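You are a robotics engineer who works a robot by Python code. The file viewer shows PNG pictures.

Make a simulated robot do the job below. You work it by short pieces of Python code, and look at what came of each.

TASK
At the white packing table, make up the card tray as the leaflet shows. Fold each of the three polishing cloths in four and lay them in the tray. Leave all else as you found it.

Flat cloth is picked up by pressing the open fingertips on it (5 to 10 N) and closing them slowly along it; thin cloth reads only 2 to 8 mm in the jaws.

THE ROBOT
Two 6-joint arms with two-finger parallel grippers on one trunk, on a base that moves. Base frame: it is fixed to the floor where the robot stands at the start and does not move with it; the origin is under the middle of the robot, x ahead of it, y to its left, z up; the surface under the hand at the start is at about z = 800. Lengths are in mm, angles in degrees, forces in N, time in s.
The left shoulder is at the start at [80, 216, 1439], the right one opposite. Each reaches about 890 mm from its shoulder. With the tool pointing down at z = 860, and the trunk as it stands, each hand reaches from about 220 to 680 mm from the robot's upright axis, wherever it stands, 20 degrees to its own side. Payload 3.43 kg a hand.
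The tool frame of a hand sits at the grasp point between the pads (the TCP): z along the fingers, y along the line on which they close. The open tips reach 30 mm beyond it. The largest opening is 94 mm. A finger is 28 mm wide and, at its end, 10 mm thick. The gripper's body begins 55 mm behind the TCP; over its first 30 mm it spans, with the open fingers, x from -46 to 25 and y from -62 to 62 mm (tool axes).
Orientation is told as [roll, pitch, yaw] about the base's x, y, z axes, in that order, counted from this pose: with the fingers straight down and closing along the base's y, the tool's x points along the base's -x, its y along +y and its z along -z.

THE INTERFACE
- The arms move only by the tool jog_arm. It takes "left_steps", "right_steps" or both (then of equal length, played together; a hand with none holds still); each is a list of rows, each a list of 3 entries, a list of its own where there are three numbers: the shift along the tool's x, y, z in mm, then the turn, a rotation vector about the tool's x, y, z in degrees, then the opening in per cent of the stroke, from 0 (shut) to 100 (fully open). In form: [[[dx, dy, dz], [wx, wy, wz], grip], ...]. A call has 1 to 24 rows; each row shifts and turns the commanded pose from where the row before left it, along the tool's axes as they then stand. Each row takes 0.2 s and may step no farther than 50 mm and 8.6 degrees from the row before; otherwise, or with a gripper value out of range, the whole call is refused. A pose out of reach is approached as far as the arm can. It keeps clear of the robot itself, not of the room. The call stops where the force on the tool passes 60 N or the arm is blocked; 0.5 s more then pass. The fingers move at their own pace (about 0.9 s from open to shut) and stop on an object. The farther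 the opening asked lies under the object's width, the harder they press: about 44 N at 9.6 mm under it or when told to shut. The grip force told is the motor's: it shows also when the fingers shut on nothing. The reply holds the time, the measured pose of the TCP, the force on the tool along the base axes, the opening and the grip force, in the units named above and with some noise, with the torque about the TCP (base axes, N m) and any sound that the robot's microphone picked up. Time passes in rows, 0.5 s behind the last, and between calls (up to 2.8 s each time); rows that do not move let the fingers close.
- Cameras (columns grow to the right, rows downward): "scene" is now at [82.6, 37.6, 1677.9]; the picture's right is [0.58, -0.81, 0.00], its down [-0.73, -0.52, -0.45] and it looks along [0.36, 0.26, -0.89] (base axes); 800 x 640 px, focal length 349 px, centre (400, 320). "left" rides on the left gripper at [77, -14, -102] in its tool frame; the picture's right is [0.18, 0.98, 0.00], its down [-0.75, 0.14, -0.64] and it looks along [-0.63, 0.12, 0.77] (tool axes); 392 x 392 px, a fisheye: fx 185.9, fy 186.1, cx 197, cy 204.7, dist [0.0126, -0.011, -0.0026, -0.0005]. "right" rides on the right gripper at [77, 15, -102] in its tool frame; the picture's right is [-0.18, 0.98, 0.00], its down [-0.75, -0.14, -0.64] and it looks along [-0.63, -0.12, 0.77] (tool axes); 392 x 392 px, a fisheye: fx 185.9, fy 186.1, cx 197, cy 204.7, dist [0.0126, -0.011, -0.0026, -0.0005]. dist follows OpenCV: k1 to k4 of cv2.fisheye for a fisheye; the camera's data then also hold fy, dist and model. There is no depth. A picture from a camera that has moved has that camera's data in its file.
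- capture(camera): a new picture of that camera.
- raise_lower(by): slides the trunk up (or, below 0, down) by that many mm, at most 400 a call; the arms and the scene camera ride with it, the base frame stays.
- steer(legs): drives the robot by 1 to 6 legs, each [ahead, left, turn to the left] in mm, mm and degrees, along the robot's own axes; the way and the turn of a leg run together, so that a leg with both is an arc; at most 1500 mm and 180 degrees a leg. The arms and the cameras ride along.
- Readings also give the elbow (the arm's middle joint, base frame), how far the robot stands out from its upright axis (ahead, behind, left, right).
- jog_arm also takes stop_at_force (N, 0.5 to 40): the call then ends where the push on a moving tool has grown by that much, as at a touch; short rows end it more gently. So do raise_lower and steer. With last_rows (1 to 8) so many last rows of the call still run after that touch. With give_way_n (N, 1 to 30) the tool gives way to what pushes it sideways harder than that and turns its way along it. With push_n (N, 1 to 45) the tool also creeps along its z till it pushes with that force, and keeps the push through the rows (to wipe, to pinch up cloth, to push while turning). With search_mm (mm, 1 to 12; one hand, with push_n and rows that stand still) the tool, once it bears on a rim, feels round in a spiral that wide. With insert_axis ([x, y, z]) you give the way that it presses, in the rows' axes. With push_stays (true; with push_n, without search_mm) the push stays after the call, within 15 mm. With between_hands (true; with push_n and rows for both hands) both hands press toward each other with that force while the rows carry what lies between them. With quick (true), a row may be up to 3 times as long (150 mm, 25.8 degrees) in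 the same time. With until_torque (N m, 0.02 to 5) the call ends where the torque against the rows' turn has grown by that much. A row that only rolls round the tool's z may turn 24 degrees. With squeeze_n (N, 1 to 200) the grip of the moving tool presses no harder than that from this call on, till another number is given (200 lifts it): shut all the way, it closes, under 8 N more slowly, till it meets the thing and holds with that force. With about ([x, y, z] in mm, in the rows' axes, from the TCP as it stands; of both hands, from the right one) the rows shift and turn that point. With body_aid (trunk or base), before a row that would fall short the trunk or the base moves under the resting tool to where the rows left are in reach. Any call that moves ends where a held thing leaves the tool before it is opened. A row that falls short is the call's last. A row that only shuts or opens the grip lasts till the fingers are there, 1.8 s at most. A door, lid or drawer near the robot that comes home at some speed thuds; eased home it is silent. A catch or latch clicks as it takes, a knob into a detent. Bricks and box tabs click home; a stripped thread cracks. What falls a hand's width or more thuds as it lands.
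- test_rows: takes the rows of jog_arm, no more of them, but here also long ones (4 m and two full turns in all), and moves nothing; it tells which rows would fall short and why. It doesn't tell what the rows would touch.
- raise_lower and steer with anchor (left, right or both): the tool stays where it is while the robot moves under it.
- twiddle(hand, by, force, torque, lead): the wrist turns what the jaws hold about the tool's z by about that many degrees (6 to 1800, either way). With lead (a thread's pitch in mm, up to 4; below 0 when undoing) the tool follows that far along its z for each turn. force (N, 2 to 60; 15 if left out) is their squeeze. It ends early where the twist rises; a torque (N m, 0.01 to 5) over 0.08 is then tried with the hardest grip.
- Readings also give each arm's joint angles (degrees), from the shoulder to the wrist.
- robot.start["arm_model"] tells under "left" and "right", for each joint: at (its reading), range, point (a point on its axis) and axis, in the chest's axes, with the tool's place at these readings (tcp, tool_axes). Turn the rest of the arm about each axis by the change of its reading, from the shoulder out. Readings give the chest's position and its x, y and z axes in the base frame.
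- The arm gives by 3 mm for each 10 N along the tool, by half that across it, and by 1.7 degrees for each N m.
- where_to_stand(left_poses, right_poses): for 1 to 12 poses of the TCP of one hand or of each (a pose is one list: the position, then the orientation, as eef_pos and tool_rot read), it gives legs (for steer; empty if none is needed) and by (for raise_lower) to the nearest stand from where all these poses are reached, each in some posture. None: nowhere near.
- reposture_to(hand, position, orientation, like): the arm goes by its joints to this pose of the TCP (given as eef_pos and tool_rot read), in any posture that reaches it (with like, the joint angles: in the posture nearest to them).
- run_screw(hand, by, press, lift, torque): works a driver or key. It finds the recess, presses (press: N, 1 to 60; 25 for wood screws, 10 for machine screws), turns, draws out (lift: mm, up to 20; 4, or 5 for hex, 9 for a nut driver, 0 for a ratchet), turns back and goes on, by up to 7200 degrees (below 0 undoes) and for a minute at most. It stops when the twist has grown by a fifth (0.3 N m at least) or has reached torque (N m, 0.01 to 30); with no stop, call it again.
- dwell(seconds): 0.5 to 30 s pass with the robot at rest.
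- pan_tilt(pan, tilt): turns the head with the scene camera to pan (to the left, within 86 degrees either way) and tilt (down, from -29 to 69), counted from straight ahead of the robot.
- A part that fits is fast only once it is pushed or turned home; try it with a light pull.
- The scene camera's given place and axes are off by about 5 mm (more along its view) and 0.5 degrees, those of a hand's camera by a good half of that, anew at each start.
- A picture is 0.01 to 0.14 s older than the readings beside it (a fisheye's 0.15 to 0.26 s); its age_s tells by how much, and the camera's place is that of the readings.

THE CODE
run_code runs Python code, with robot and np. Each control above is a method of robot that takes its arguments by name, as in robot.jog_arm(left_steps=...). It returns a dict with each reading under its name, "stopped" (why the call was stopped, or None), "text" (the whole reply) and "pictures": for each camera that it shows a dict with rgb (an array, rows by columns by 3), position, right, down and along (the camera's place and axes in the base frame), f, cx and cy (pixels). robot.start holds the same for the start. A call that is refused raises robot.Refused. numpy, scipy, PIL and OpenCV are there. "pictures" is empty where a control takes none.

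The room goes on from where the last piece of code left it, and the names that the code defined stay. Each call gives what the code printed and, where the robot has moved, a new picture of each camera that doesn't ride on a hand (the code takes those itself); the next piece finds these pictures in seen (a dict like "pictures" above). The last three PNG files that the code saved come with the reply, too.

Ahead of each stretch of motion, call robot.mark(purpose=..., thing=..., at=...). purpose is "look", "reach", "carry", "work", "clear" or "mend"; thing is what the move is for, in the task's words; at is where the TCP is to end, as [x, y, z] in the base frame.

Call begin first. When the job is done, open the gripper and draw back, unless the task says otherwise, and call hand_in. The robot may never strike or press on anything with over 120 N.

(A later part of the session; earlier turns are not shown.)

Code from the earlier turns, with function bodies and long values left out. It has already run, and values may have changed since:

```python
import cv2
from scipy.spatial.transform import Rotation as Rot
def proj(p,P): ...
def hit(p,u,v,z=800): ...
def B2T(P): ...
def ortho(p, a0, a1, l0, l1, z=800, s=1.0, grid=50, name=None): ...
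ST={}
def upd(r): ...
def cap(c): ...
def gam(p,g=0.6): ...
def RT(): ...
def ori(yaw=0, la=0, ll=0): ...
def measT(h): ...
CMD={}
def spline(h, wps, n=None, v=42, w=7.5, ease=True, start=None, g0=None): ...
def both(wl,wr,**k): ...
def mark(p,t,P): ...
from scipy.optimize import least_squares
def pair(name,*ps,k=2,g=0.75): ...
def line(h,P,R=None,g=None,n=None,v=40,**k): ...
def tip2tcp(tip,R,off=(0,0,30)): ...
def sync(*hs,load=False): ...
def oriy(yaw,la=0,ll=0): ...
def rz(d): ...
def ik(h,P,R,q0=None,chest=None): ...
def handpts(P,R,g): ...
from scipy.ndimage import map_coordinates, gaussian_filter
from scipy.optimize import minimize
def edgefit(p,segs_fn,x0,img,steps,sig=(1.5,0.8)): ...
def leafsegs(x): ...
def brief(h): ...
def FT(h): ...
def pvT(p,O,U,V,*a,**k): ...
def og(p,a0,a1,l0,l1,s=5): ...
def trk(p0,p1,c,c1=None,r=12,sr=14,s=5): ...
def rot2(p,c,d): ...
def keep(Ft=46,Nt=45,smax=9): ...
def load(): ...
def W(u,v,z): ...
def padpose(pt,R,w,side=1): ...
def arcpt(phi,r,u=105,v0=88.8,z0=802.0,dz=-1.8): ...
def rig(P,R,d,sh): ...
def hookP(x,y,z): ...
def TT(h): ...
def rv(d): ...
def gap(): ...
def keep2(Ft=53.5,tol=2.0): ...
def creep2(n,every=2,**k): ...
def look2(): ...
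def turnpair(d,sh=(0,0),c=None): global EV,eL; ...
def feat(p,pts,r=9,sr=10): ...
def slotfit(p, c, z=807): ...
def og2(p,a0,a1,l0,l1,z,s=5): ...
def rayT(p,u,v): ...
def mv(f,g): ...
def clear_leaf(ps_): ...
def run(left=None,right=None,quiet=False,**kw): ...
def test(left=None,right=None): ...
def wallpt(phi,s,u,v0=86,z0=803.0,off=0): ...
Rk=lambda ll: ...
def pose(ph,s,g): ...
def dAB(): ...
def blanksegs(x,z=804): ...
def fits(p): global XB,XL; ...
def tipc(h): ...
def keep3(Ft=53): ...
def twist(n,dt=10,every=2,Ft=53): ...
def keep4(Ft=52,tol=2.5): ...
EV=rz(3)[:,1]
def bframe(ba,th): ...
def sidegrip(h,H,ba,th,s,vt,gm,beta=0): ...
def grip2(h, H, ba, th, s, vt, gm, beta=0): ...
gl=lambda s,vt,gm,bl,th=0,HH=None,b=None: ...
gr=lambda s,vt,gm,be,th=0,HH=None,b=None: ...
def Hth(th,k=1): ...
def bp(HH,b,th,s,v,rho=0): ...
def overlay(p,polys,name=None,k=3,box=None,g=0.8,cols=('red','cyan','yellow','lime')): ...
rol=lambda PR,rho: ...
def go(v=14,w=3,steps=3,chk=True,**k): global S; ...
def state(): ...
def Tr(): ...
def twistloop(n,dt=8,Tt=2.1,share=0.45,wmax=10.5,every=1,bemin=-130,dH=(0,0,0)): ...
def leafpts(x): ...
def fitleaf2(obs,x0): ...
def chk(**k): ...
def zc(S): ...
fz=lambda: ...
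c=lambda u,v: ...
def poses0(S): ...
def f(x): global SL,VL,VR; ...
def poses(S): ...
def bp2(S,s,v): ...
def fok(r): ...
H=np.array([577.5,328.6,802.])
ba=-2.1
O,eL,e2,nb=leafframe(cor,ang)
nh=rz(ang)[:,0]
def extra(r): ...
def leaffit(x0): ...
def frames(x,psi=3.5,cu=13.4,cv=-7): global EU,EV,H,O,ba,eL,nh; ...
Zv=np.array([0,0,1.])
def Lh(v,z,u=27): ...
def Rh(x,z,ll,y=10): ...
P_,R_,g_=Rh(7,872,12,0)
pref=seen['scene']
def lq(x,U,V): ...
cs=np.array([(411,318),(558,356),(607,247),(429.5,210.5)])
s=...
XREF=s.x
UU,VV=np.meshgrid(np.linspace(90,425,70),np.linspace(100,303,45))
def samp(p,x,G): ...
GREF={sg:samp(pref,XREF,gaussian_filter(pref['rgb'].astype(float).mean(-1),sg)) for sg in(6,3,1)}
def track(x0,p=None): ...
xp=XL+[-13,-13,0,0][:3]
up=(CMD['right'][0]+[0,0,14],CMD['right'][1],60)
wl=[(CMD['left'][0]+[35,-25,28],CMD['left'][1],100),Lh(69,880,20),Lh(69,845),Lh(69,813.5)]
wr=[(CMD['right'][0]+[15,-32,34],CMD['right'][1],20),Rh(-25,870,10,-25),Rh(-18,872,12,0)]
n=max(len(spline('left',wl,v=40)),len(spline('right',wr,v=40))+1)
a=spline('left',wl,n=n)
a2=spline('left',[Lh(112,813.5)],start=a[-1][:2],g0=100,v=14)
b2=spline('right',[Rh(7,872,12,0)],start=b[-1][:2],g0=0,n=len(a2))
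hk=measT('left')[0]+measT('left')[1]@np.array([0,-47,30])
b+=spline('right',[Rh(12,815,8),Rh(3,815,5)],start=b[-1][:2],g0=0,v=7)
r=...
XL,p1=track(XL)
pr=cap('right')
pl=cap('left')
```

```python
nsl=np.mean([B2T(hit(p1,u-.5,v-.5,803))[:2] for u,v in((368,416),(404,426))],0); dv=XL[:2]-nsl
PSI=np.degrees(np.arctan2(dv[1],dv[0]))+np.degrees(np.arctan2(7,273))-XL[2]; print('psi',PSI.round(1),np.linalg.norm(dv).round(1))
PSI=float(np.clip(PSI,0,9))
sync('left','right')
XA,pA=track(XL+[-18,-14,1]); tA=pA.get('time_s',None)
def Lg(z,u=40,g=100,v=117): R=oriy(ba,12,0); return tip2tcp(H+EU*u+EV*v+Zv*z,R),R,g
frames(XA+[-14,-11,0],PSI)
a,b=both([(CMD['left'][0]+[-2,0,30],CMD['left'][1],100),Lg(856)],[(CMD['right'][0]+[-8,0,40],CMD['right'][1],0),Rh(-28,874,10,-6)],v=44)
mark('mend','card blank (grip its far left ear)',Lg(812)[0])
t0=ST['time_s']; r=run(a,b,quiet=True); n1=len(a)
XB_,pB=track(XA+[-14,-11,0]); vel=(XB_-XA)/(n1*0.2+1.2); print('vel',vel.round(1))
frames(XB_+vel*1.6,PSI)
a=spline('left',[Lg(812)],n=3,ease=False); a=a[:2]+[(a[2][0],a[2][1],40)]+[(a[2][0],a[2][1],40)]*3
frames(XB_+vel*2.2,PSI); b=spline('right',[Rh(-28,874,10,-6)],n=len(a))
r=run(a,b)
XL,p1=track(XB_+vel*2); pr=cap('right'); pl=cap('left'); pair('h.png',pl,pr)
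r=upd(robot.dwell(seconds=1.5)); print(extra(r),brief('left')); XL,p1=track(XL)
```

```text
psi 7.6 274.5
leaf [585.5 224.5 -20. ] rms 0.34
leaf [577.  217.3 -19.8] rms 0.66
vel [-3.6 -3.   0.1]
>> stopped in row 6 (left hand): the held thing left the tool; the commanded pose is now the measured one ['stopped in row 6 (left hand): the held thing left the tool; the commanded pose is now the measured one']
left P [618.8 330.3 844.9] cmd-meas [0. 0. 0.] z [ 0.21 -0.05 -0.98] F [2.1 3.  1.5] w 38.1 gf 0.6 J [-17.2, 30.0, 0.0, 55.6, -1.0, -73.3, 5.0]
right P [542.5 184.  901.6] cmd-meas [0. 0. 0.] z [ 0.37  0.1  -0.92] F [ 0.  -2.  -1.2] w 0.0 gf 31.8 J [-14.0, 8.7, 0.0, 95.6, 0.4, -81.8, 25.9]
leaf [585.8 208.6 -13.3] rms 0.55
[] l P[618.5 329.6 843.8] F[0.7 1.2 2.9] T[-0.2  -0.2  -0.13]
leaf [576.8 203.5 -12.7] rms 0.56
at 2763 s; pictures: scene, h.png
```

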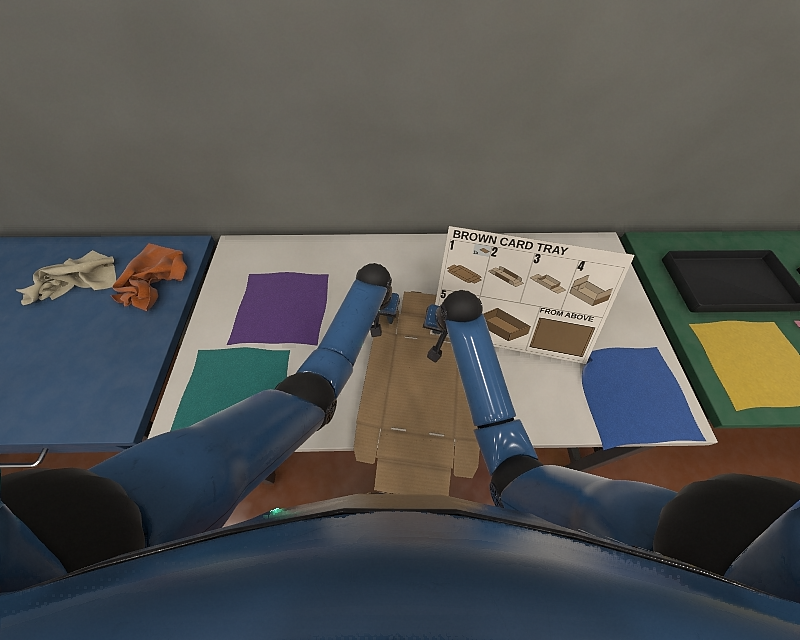

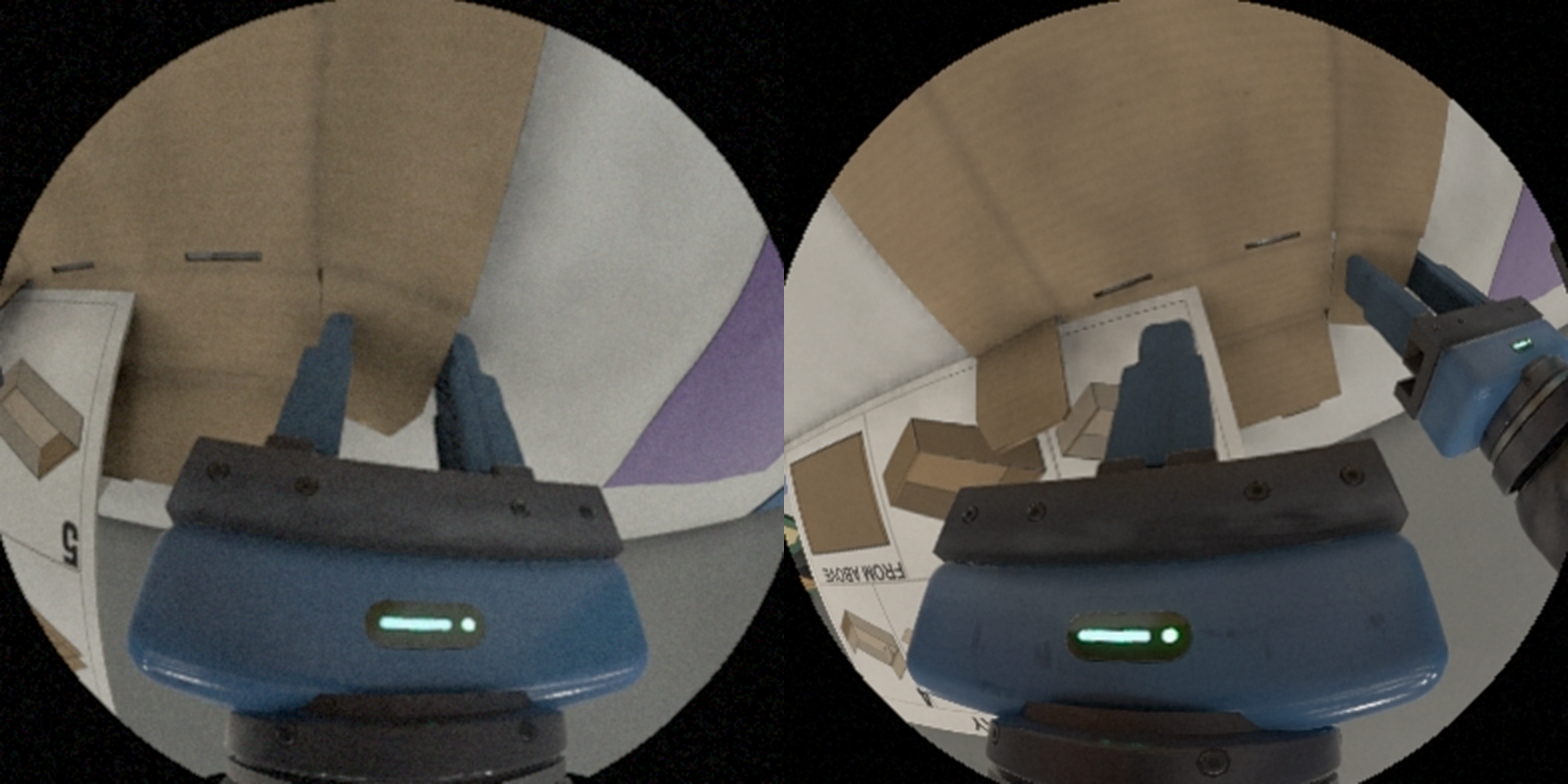

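```python
def Eg(z,g,y=-4,x=-100): R=rz(ba-PSI/2)@ori(90,12,0); return tip2tcp(O+eL*x+nh*y+Zv*z,R),R,g
XA,pA=track(XL+[-12,-9,0.5]); vel=np.array([-3.8,-3.2,0.15])
frames(XA+vel*3.6,PSI)
a,b=both([(CMD['left'][0]+[-5,10,35],CMD['left'][1],100),(np.array([545,470,905.]),oriy(0,8,0),100)],[(CMD['right'][0]+[-10,-10,28],rz(18)@CMD['right'][1],45),Eg(897,45,y=-12)],v=44,w=8)
mark('mend','card blank (pinch its upright right ear to stop the creeping)',Eg(858,0)[0])
r=run(a,b,quiet=True); n1=len(a)
XB_,pB=track(XA+vel*3.6); v2=(XB_-XA)/(n1*0.2+1.2); print('vel',v2.round(1)); vel=0.5*(vel+np.clip(v2,-8,8))
frames(XB_+vel*1.2,PSI)
b=spline('right',[Eg(858,45)],n=3,ease=False); b+=[(b[2][0],b[2][1],0)]*4
r=run(None,b); pr=cap('right')
if not r['stopped'] and 0.8<ST['right_grip_width']<9:
    P0,R0_=CMD['right']; R1_=rz(-ba)@R0_; P1=np.array([572,215,P0[2]])
    mark('mend','card blank and leaflet (draw them away from the blue cloth)',P1)
    r=run(None,line('right',P1,R1_,0,v=16,w=2))
    XL=np.array([590,312,-PSI])
XL,p1=track(XL); pr2=cap('right'); pair('h.png',pr,pr2)
r=upd(robot.dwell(seconds=2)); print(extra(r),brief('right')); XL,p1=track(XL)
```

```text
leaf [564.6 178.1 -11. ] rms 0.47
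leaf [717.9 150.9 -35.4] rms 1.23
vel [38.3 -6.8 -6.1]
Traceback (most recent call last):
  File "code161", line 11, in <module>
    r=run(None,b); pr=cap('right')
  File "code104", line 8, in run
    r=upd(robot.jog_arm(**a,**kw)); e=extra(r)
          ~~~~~~~~~~~~~^^^^^^^^^^
Refused: row 1 steps farther than a row can; nothing moved
at 2771 s; pictures: scene
```

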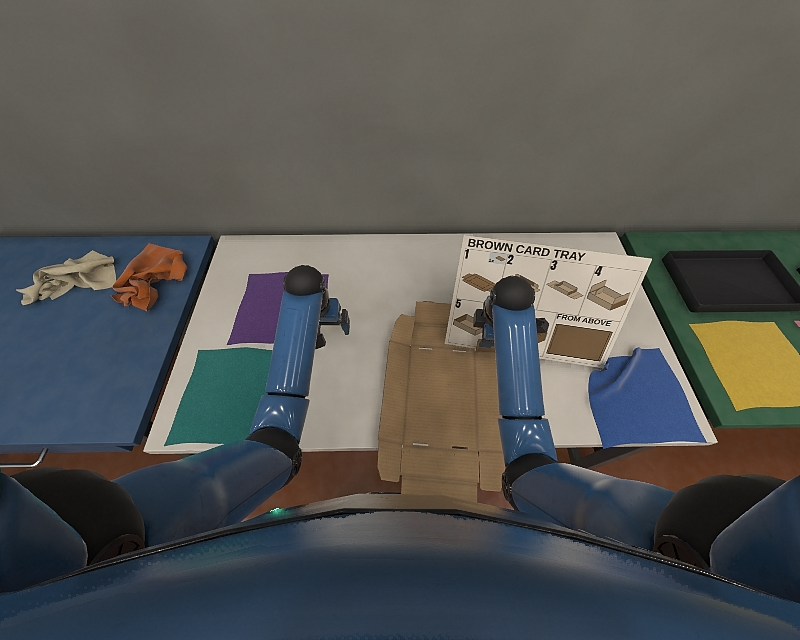

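```python
UU,VV=np.meshgrid(np.linspace(-6,426,60),np.linspace(105,303,30))
GREF={sg:samp(pref,XREF,gaussian_filter(pref['rgb'].astype(float).mean(-1),sg)) for sg in(2.5,1)}
def track(x0,p=None,rng=20,ra=3):
    p=p or cap('scene'); im=p['rgb'].astype(float); g=im.mean(-1)
    bad=cv2.dilate(((im[...,2]>im[...,0]+8)|(cv2.erode((g<75).astype(np.uint8),np.ones((5,5)))>0)).astype(np.uint8),np.ones((13,13)))>0
    def res(y,G,T):
        uv=proj(p,lq(y,UU,VV)); v=map_coordinates(G,[uv[...,1],uv[...,0]],order=1); ok=~bad[np.clip(uv[...,1].round().astype(int),0,639),np.clip(uv[...,0].round().astype(int),0,799)]
        v=(v-v[ok].mean())/v[ok].std(); t=(T-T[ok].mean())/T[ok].std(); return np.mean(np.minimum((v-t)[ok]**2,3))
    G=gaussian_filter(g,2.5); c=[np.array(x0,float)+[da,dl,dt] for da in np.arange(-rng,rng+1,6.67) for dl in np.arange(-rng,rng+1,6.67) for dt in np.arange(-ra,ra+.1,1.5)]
    x=min(c,key=lambda y:res(y,G,GREF[2.5])); G=gaussian_filter(g,1)
    s=minimize(lambda y:res(x+y*[2,2,.5],G,GREF[1]),np.zeros(3),method='Nelder-Mead',options=dict(initial_simplex=np.vstack([np.zeros(3),np.eye(3)]),xatol=.05,fatol=1e-4)); x=x+s.x*[2,2,.5]
    print('leaf',x.round(1),'err',round(s.fun,2)); return (x if s.fun<0.7 else np.array(x0,float)),p
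cs=np.array([(445,344),(608,368),(652,258),(463,234)])
XS=least_squares(lambda x:(proj(seen['scene'],lq(x,np.array([0,420,420,0.]),np.array([0,0,297,297.])))+0.5-cs).ravel(),[550,160,-10]).x; print(XS.round(1),tipc('right').round(1))
vel=np.array([-3.6,-4.2,0.2])
XB_,pB=track(XS+vel*3)
frames(XB_+vel*1.5,PSI)
b=spline('right',[Eg(893,45,y=-8),Eg(858,45)],v=40,ease=False); b+=[(b[-1][0],b[-1][1],0)]*4; print(len(b))
r=run(None,b); pr=cap('right')
XL=XB_
if not r['stopped'] and 0.8<ST['right_grip_width']<9:
    P0,R0_=CMD['right']; R1_=rz(-ba)@R0_; P1=np.array([572,215,P0[2]])
    mark('mend','card blank and leaflet (draw them away from the blue cloth)',P1)
    r=run(None,line('right',P1,R1_,0,v=16,w=2))
    XL=np.array([592,312,-PSI])
XL,p1=track(XL); pr2=cap('right'); pair('h.png',pr,pr2)
r=upd(robot.dwell(seconds=1)); print(extra(r),brief('right')); XL,p1=track(XL)
```

```text
[543.5 157.8 -10. ] [520.9  69.4 896.9]
leaf [528.  152.5  -9.1] err 0.19
6
right P [497.4  48.2 886.8] cmd-meas [-0.3  0.4  0.5] z [ 0.2  -0.02 -0.98] F [-0.3 -0.3 -1. ] w 6.3 gf 44.0 J [2.0, 5.1, 0.0, 99.4, -0.5, -92.8, -87.5]
right P [572.3 215.4 887.4] cmd-meas [-0.3 -0.4 -0.1] z [ 0.2  -0.02 -0.98] F [-1.7 -2.3 -0.5] w 6.3 gf 44.2 J [-18.5, 21.1, 0.0, 77.7, -4.6, -87.9, -68.3]
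leaf [609.7 311.6 -11.4] err 0.02
[] r P[572.3 215.  887.3] F[-1.5 -2.4 -0.5] T[ 0.29 -0.24  0.07]
leaf [611.  311.2 -12.4] err 0.02
at 2786 s; pictures: scene, h.png
```

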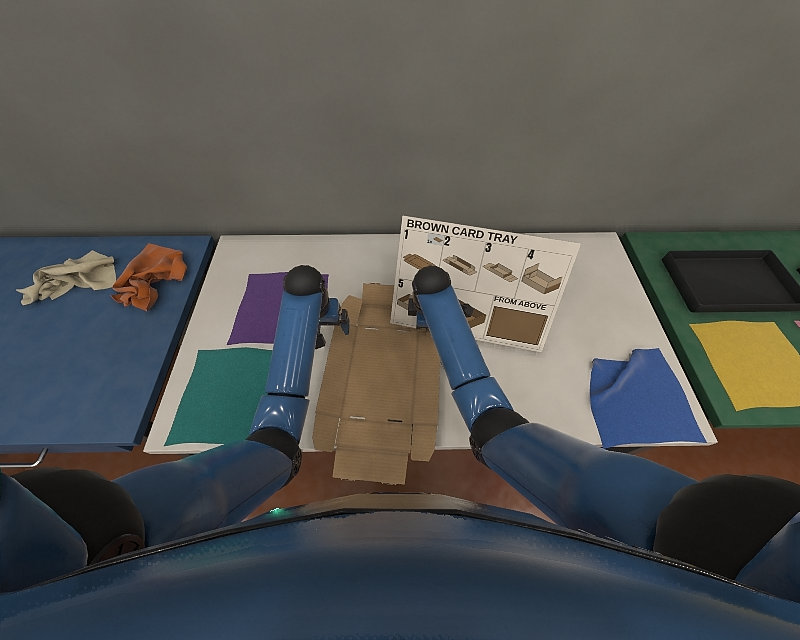

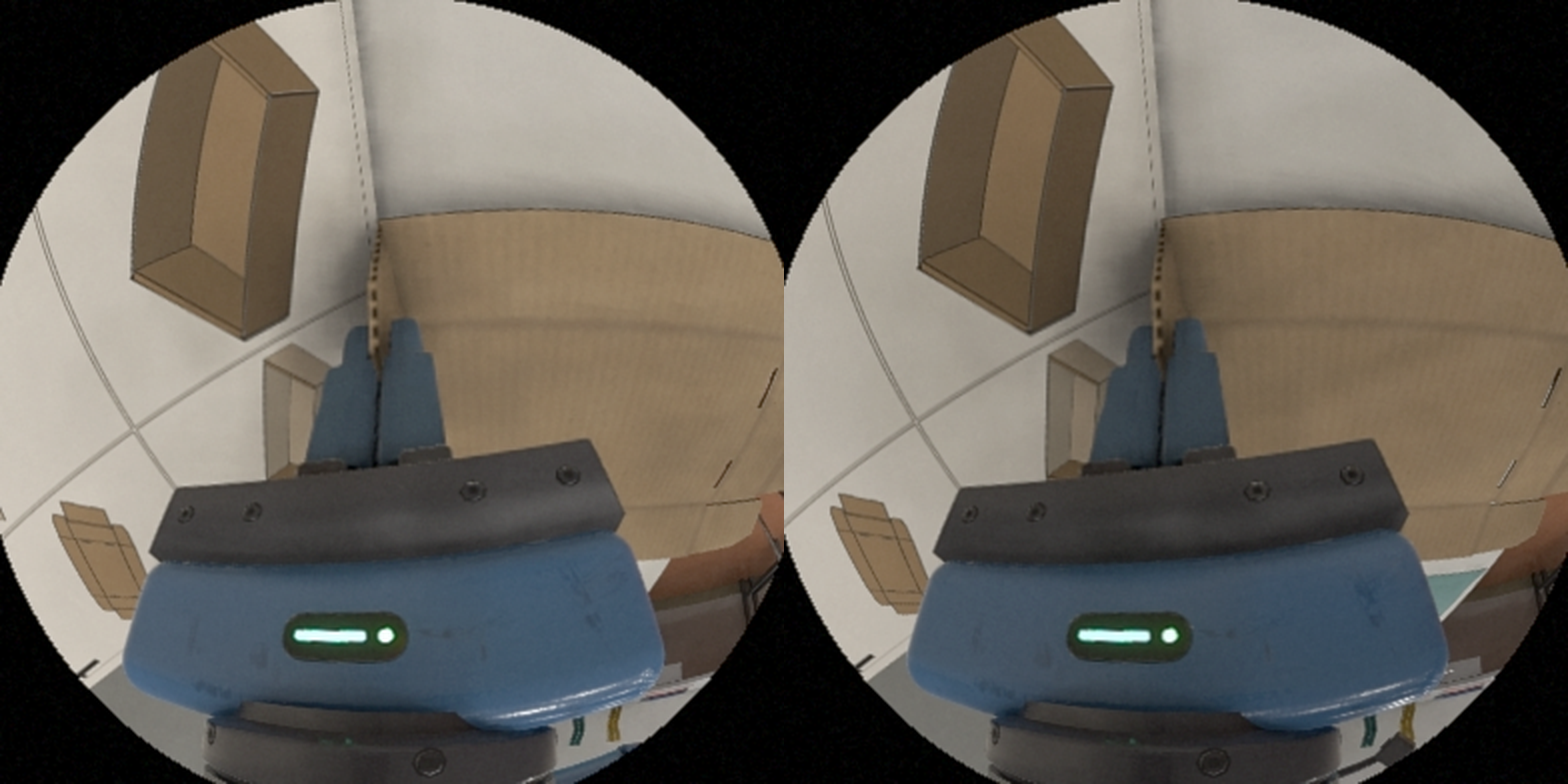

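```python
XL,p1=track(XL); r=upd(robot.dwell(seconds=3)); print(extra(r),brief('right')); XL,ps=track(XL)
pl=cap('left'); pr=cap('right')
ortho(gam(ps,.8),180,780,120,520,z=803,s=2,grid=50,name='o.png'); ortho(gam(pl,.7),400,700,250,520,z=803,s=4,grid=10,name='l.png'); pair('h.png',pl,pr); print(B2T(pl['position']))
```

```text
leaf [612.7 310.8 -13.6] err 0.02
[] r P[572.3 215.  887.5] F[-2.2 -1.7 -0.4] T[ 0.32 -0.16  0.08]
leaf [613.5 308.8 -14.4] err 0.02
[453.47508759 455.17297255 994.2       ]
at 2794 s; pictures: scene, o.png, l.png, h.png
```

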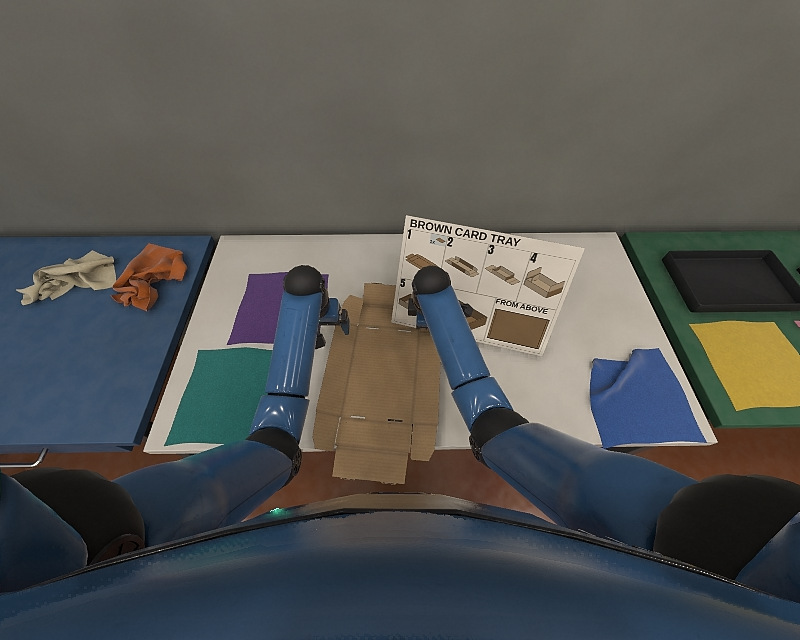

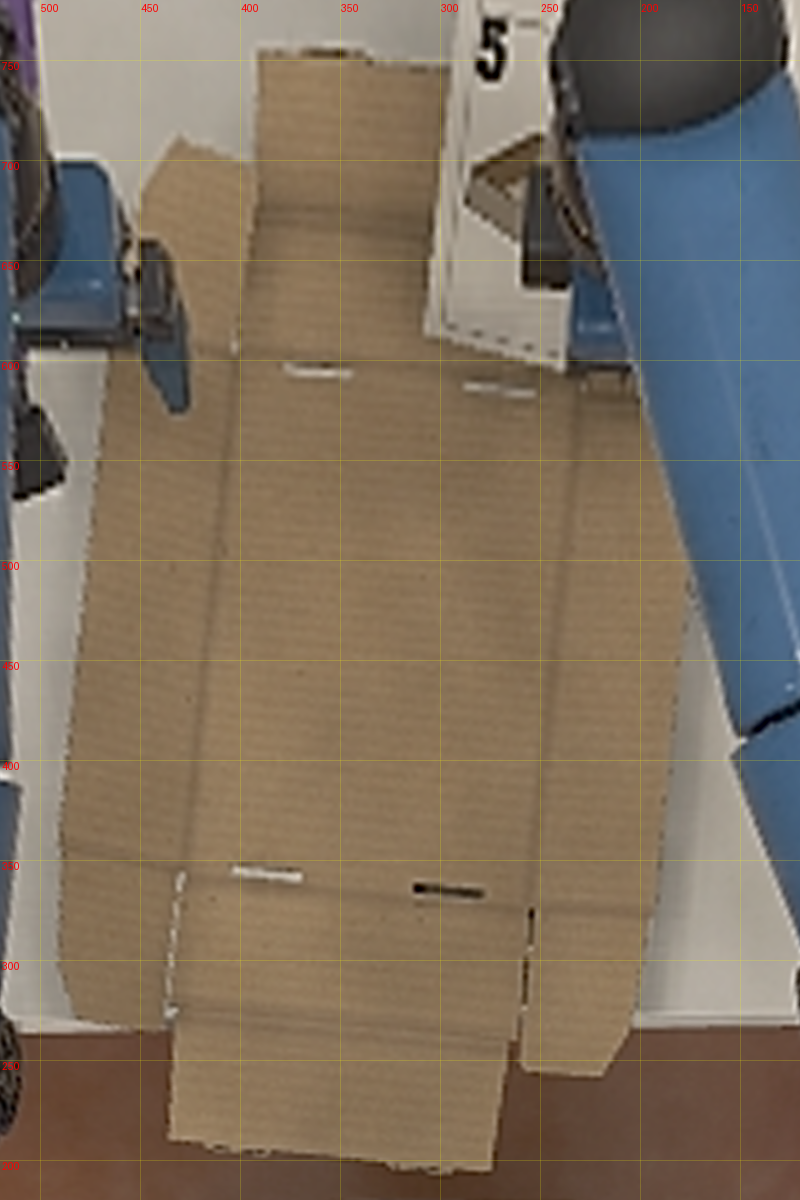

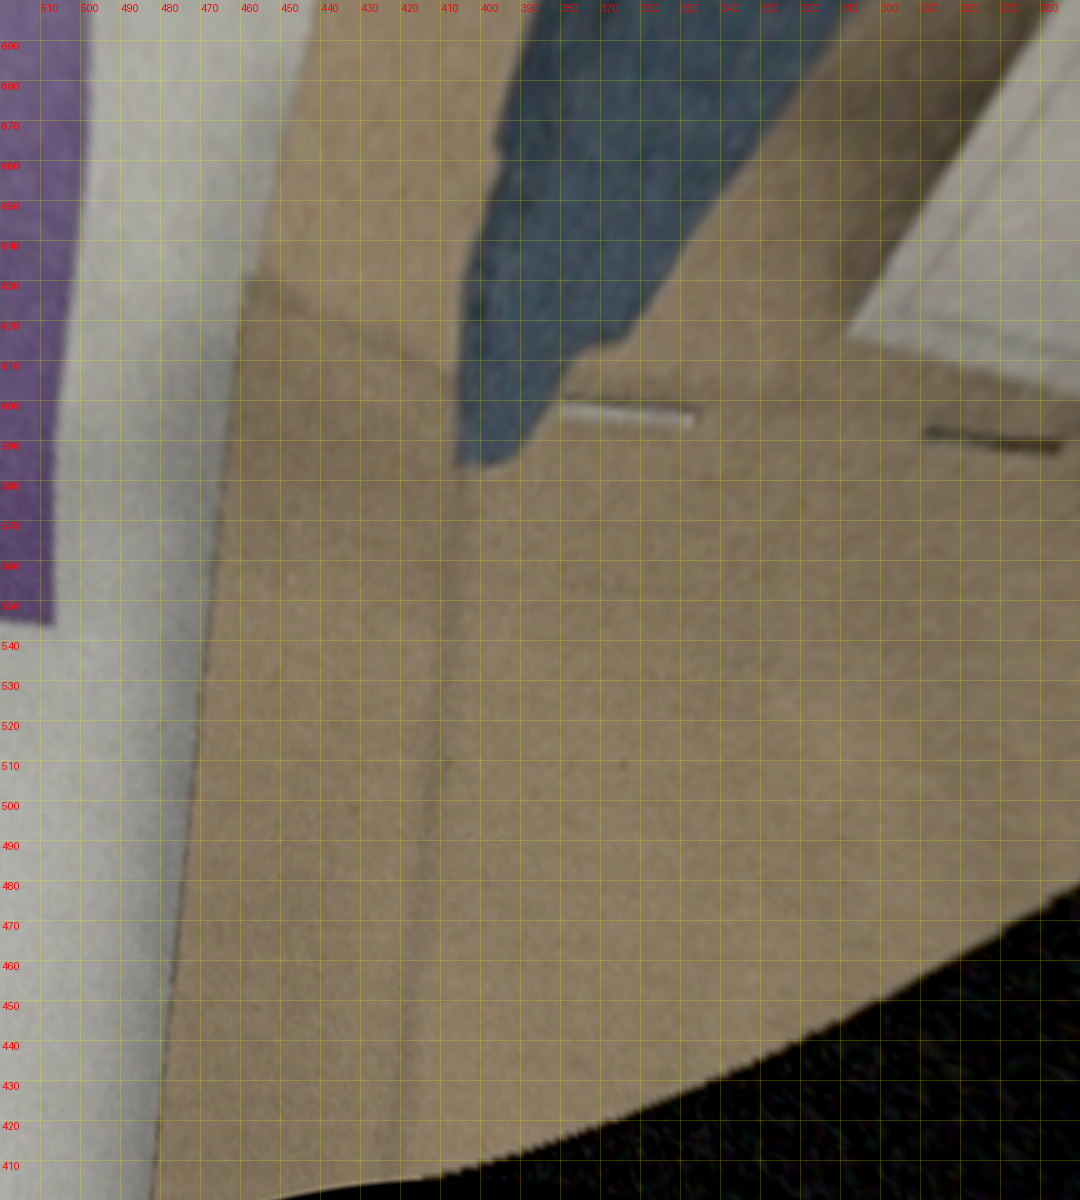

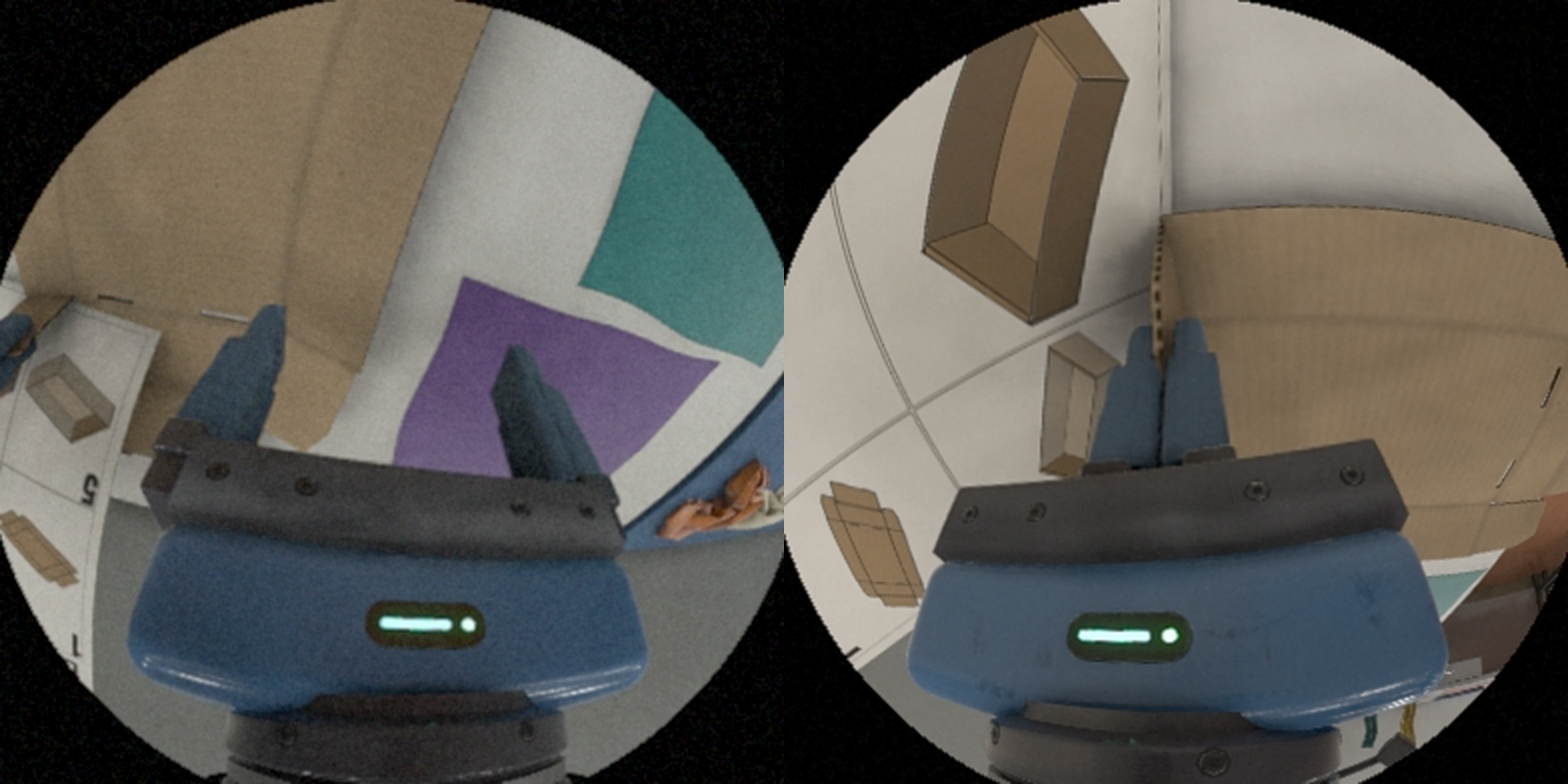

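```python
H=np.array([597.5,317,802.]); ba=-5.8; EU=rz(ba)[:,0]; EV=rz(ba)[:,1]
def scoop(v,z,bl,w,s=22,gm=20):
    R=gl(s,100,gm,bl)[1]; pt=H-EU*s+EV*v; pt[2]=z; return padpose(pt,R,w,1),R,w/0.94
sync('left')
wl=[scoop(172,846,36,70),scoop(158,820,31,70),scoop(142,815,30,70),scoop(120,815,31,70),scoop(106,816,40,70)]
a=spline('left',wl,v=26,w=7)
tail=[scoop(104.5-0.5*i,816.5,42+0.6*i,70-8*(i+1)) for i in range(7)]
fin=gl(22,106,20,47)
a+=tail+[(*fin,0)]*4
print([round(ik('left',q[0],q[1])[1],1) for q in wl],[handpts(*q)[:,2].min().round() for q in a[3:]],(tail[-1][0]-fin[0]).round(1))
assert test(a)
mark('mend','card blank (pinch the left wall at its far end)',fin[0])
r=run(a); print(brief('right'))
if not r['stopped'] and 4<ST['left_grip_width']<9:
    r=run(line('left',*gl(22,106,20,58),0,v=10,w=3))
XL,ps=track(XL); pl=cap('left'); pr=cap('right'); pair('h.png',pl,pr); print(brief('right'))
```

```text
[np.float64(0.0), np.float64(0.0), np.float64(0.0), np.float64(0.0), np.float64(0.0)] [np.float64(855.0), np.float64(850.0), np.float64(846.0), np.float64(841.0), np.float64(837.0), np.float64(823.0), np.float64(804.0), np.float64(804.0), np.float64(804.0), np.float64(805.0), np.float64(806.0), np.float64(806.0), np.float64(806.0), np.float64(806.0), np.float64(806.0), np.float64(806.0), np.float64(806.0), np.float64(806.0), np.float64(806.0), np.float64(806.0), np.float64(806.0)] [-0.3 -2.6  4.3]
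left P [577.2 435.8 846.7] cmd-meas [ 0.2  2.8 -9.5] z [ 0.27 -0.71 -0.66] F [ 2.6 -7.3 15.2] w 3.8 gf 43.9 J [10.7, 18.8, 0.0, 61.4, 50.0, -75.8, -19.5]
r P[570.6 214.1 889.6] F[-7.  -2.2 21. ] T[-0.07 -0.23  0.11]
leaf [617.3 287.  -17.6] err 0.03
r P[570.6 214.1 889.6] F[-7.  -2.2 21. ] T[-0.07 -0.23  0.11]
at 2803 s; pictures: scene, h.png
```

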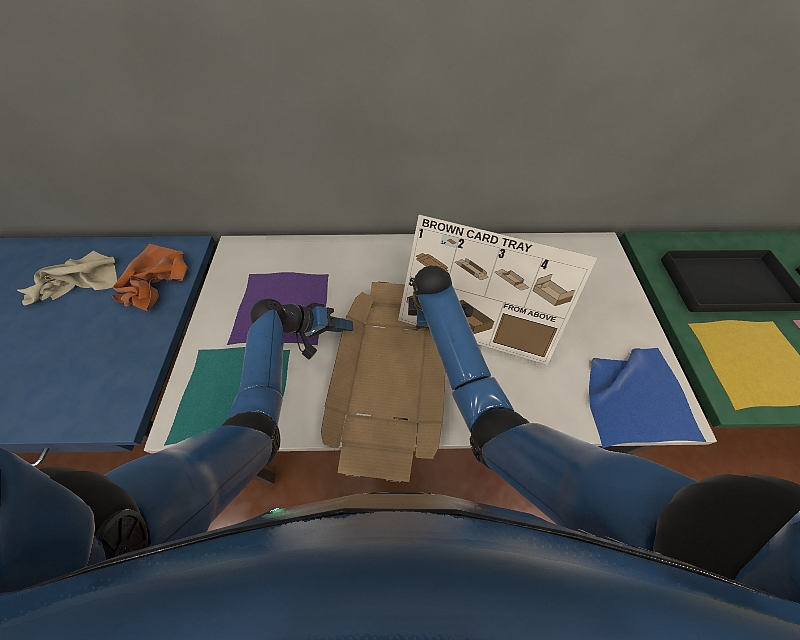

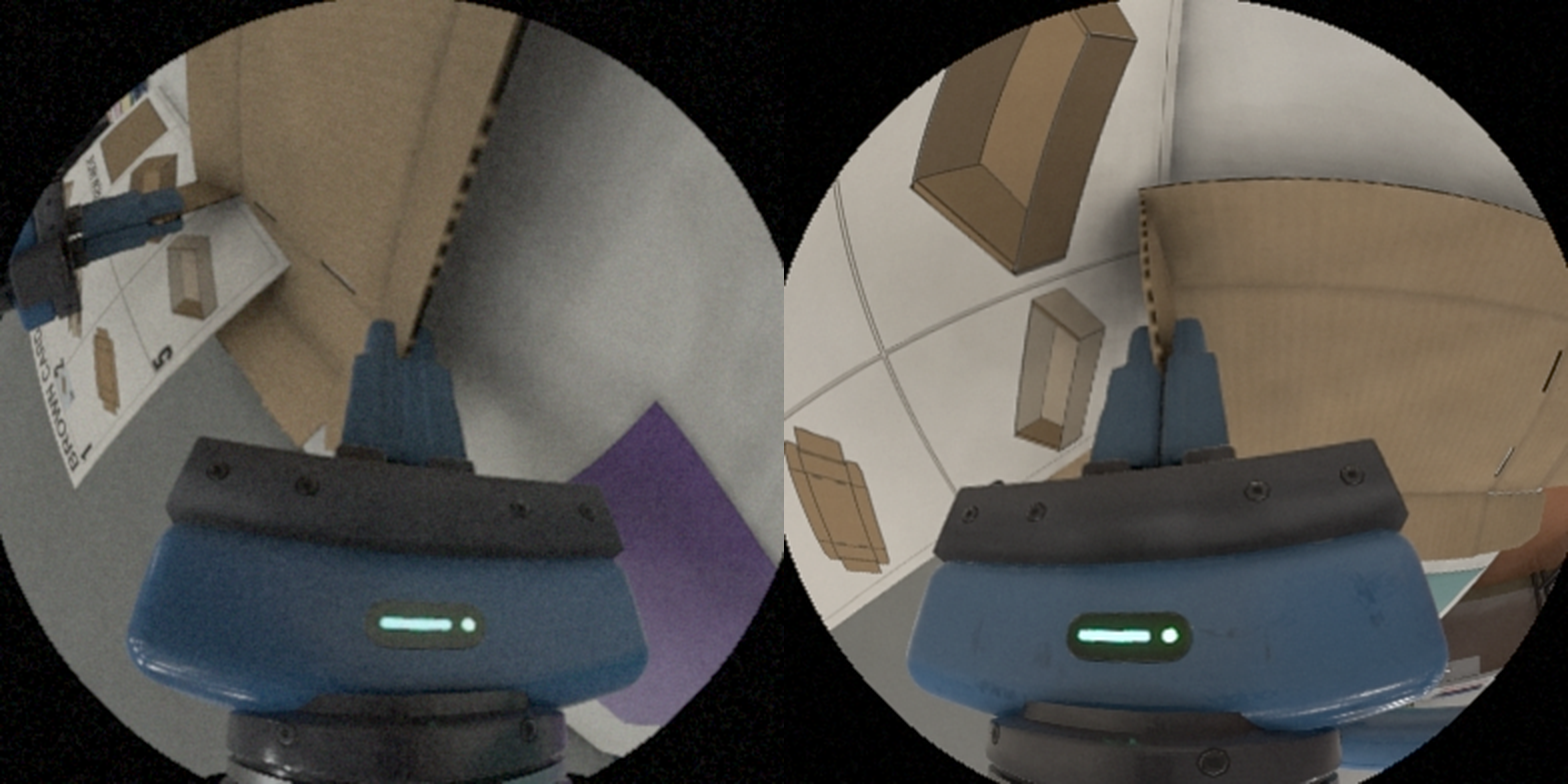

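```python
PL,RL_=measT('left'); PR,RR_=measT('right')
XL,ps=track(XL,rng=7,ra=1.5); ba=-6.; frames(XL,ba-XL[2]); YH=ba+8
def Rh(x,z,ll=0,y=10): R=oriy(YH,20,ll); return tip2tcp(O+eL*x+nh*y+Zv*z,R),R,0
wr=[(PR+[-4,0,38],RR_,40),Rh(-20,892,0,-22),Rh(26,858,0,2)]
b=[(PR+[0,0,-1],RR_,40)]*2+spline('right',wr,start=(PR+[0,0,-1],RR_),g0=40,v=40,w=8)
a=spline('left',[(PL+[0,1,0],RL_,0)],n=3); a+=[a[-1]]*(len(b)-3)
mark('mend','leaflet (set the fingers beside its left edge)',Rh(24,815)[0])
r=run(a,b)
XL,ps=track(XL,rng=7,ra=3); pl=cap('left'); pr=cap('right'); pair('h.png',pl,pr)
ortho(gam(pr,.7),540,680,180,440,z=805,s=5,grid=10,name='r.png')
```

```text
leaf [622.1 287.9 -21. ] err 0.04
left P [577.6 437.5 849.6] cmd-meas [-0.4 -0.7 -2.9] z [ 0.26 -0.72 -0.64] F [5.2 1.2 7.5] w 2.1 gf 44.3 J [11.2, 18.5, 0.0, 62.1, 51.0, -76.7, -19.5]
right P [622.2 311.1 886.7] cmd-meas [ 0.8 -0.  -0.5] z [ 0.34  0.01 -0.94] F [-0.6 -1.5 -1. ] w 0.0 gf 34.0 J [-26.9, 31.4, 0.0, 59.4, -8.5, -72.8, 25.8]
leaf [621.6 288.5 -21.4] err 0.04
at 2813 s; pictures: scene, h.png, r.png
```

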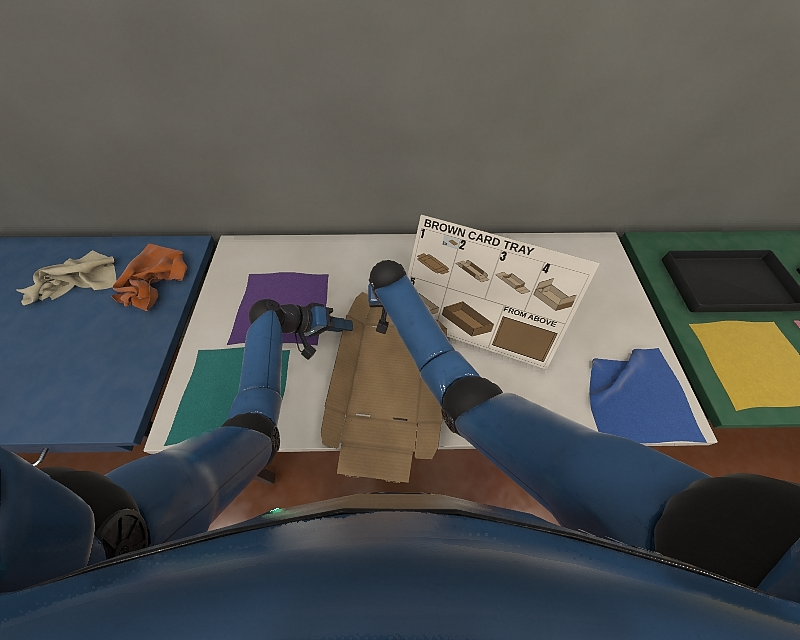

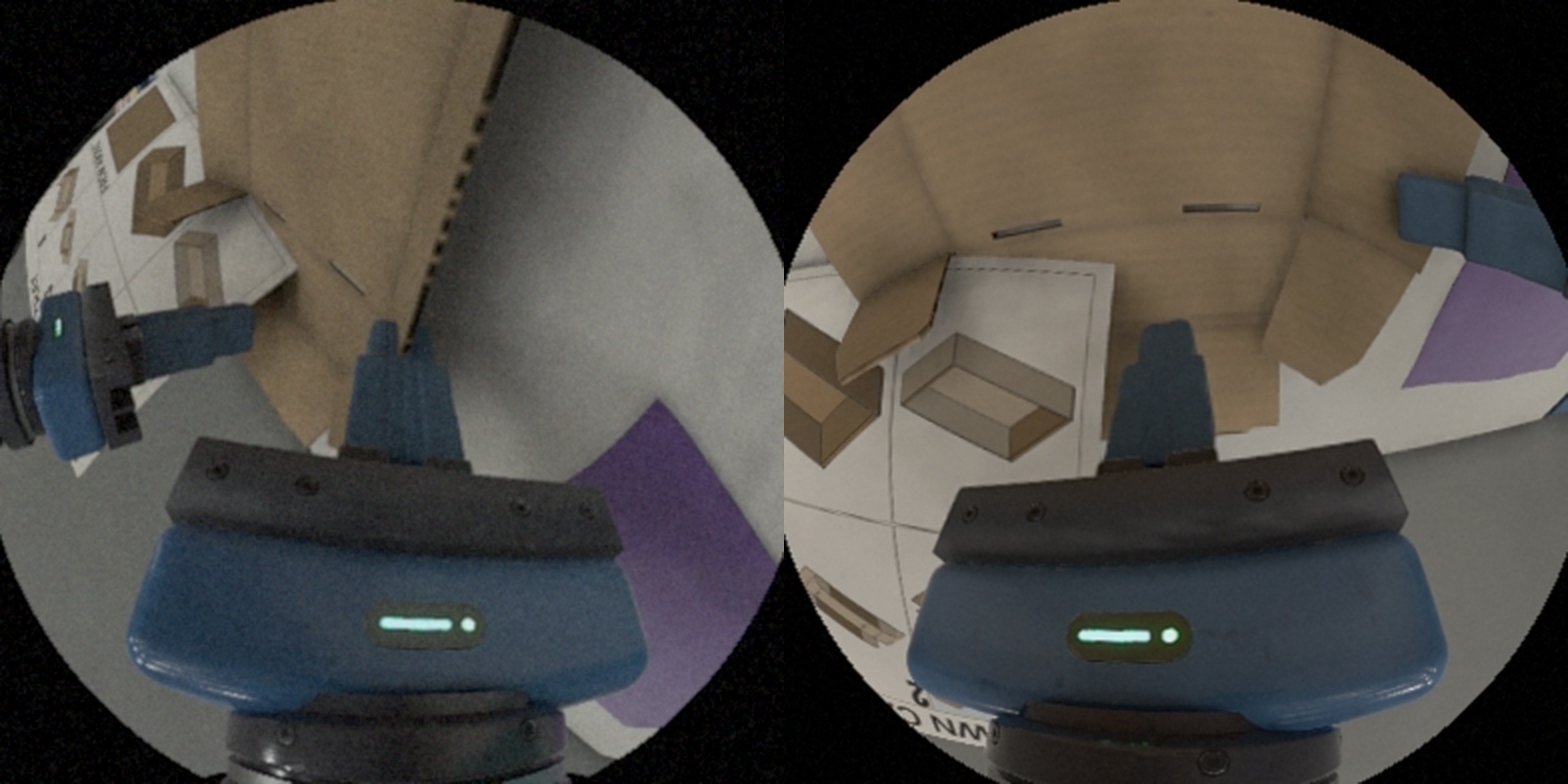

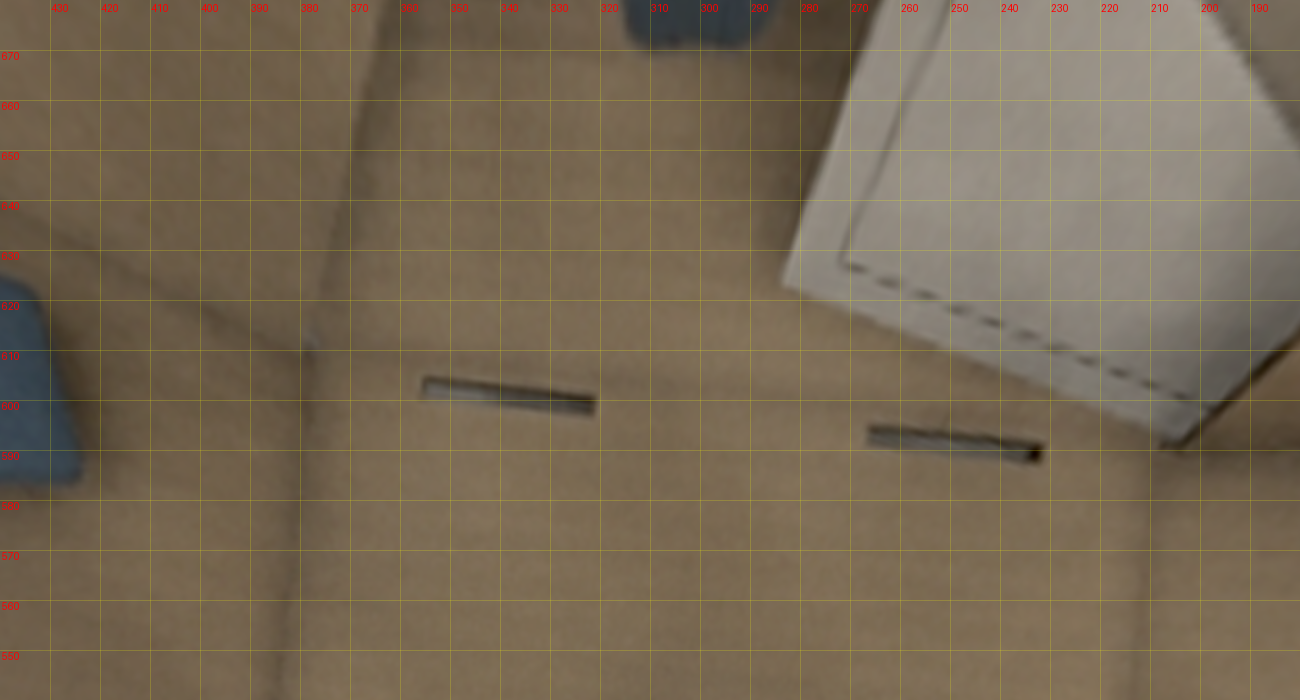

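```python
XO=np.array([1.4,-4.5,0.]); frames(XL+XO,ba-XL[2])
PL,RL_=measT('left'); CMD['left']=(CMD['left'][0],CMD['left'][1])
b=spline('right',[Rh(25,817,0,11)],v=25); b+=spline('right',[Rh(14,816,0,12),Rh(6,816,0,15)],start=b[-1][:2],g0=0,v=7)
a=line('left',CMD['left'][0]+[0,0,2],n=len(b))
mark('mend','leaflet (push it off the blank, lengthwise)',Rh(-70,816,0,40)[0])
r=run(a,b,quiet=True); print(brief('left'),brief('right'),ST['left_grip_width'])
def hookrel():
    t=tipc('right')-O; return np.round([t@eL,t@nh],1)
def pushstep(Ft=20,dt=2.5,smax=9):
    global XL
    XL,p=track(XL,rng=7,ra=1.5); frames(XL+XO,ba-XL[2]); f=-FT('right')@(-eL)
    d=tipc('right')-tipc('left'); d[2]=0; d/=np.linalg.norm(d); f=max(np.linalg.norm(FT('right')[:2]),0)
    s=np.clip((Ft-f)*0.75,-3,smax); y=hookrel()[1]
    r=run(None,line('right',CMD['right'][0]+d*s+nh*np.clip(0.5*(12-y),-2,3),n=5),quiet=True)
    if not r['stopped']: r=upd(robot.dwell(seconds=dt))
    print(f"{ST['time_s']:.0f} gap {np.linalg.norm((tipc('right')-tipc('left'))[:2]):.1f} hook",hookrel(),brief('left'),brief('right'),ST['left_grip_width'],extra(r))
    if r['stopped']: sync()
    return not r['stopped'] and ST['left_grip_width']>1
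for i in range(4):
    if not pushstep(): break
pl=cap('left'); pr=cap('right'); pair('h.png',pl,pr); ortho(gam(pr,.7),540,680,180,440,z=805,s=5,grid=10,name='r.png')
```

```text
l P[575.9 433.3 849.3] F[ 2.9 -5.1  5.4] T[-0.94  0.63 -1.05] r P[629.1 286.8 846.7] F[-1.3  6.   7.7] T[ 0.39 -0.13  0.16] 2.1
leaf [617.7 282.  -23.9] err 0.06
2820 gap 141.0 hook [12.5 19.6] l P[576.4 431.4 849. ] F[  4.7 -11.4   5.3] T[-1.02 -0.03 -1.06] r P[631.7 280.3 847.5] F[-0.1  9.5 -0.6] T[ 0.47 -0.06  0.08] 2.1 []
leaf [616.8 279.5 -25.3] err 0.07
2825 gap 149.1 hook [10.5 24. ] l P[575.  431.9 849.6] F[-1.2 -8.3  8.6] T[-1.16  0.12 -1.01] r P[633.9 273.6 847.7] F[ 5.8  7.2 -2.7] T[0.59 0.   0.21] 2.4 []
leaf [619.5 272.6 -33.4] err 0.1
2830 gap 156.0 hook [13.7 21. ] l P[575.2 432.7 850.3] F[  3.5 -10.6   4. ] T[-0.76  0.33 -1.03] r P[635.5 267.4 847.2] F[1.7 7.2 6. ] T[ 0.36 -0.1   0.12] 2.1 []
leaf [622.5 268.1 -38. ] err 0.13
2835 gap 160.8 hook [14.2 20.4] l P[575.7 431.2 849.9] F[  2.1 -12.8   5.4] T[-1.14 -0.1  -1.23] r P[638.3 261.5 847.7] F[ 2.7 13.3 -1. ] T[ 0.25 -0.16  0.02] 2.4 []
at 2837 s; pictures: scene, h.png, r.png
```

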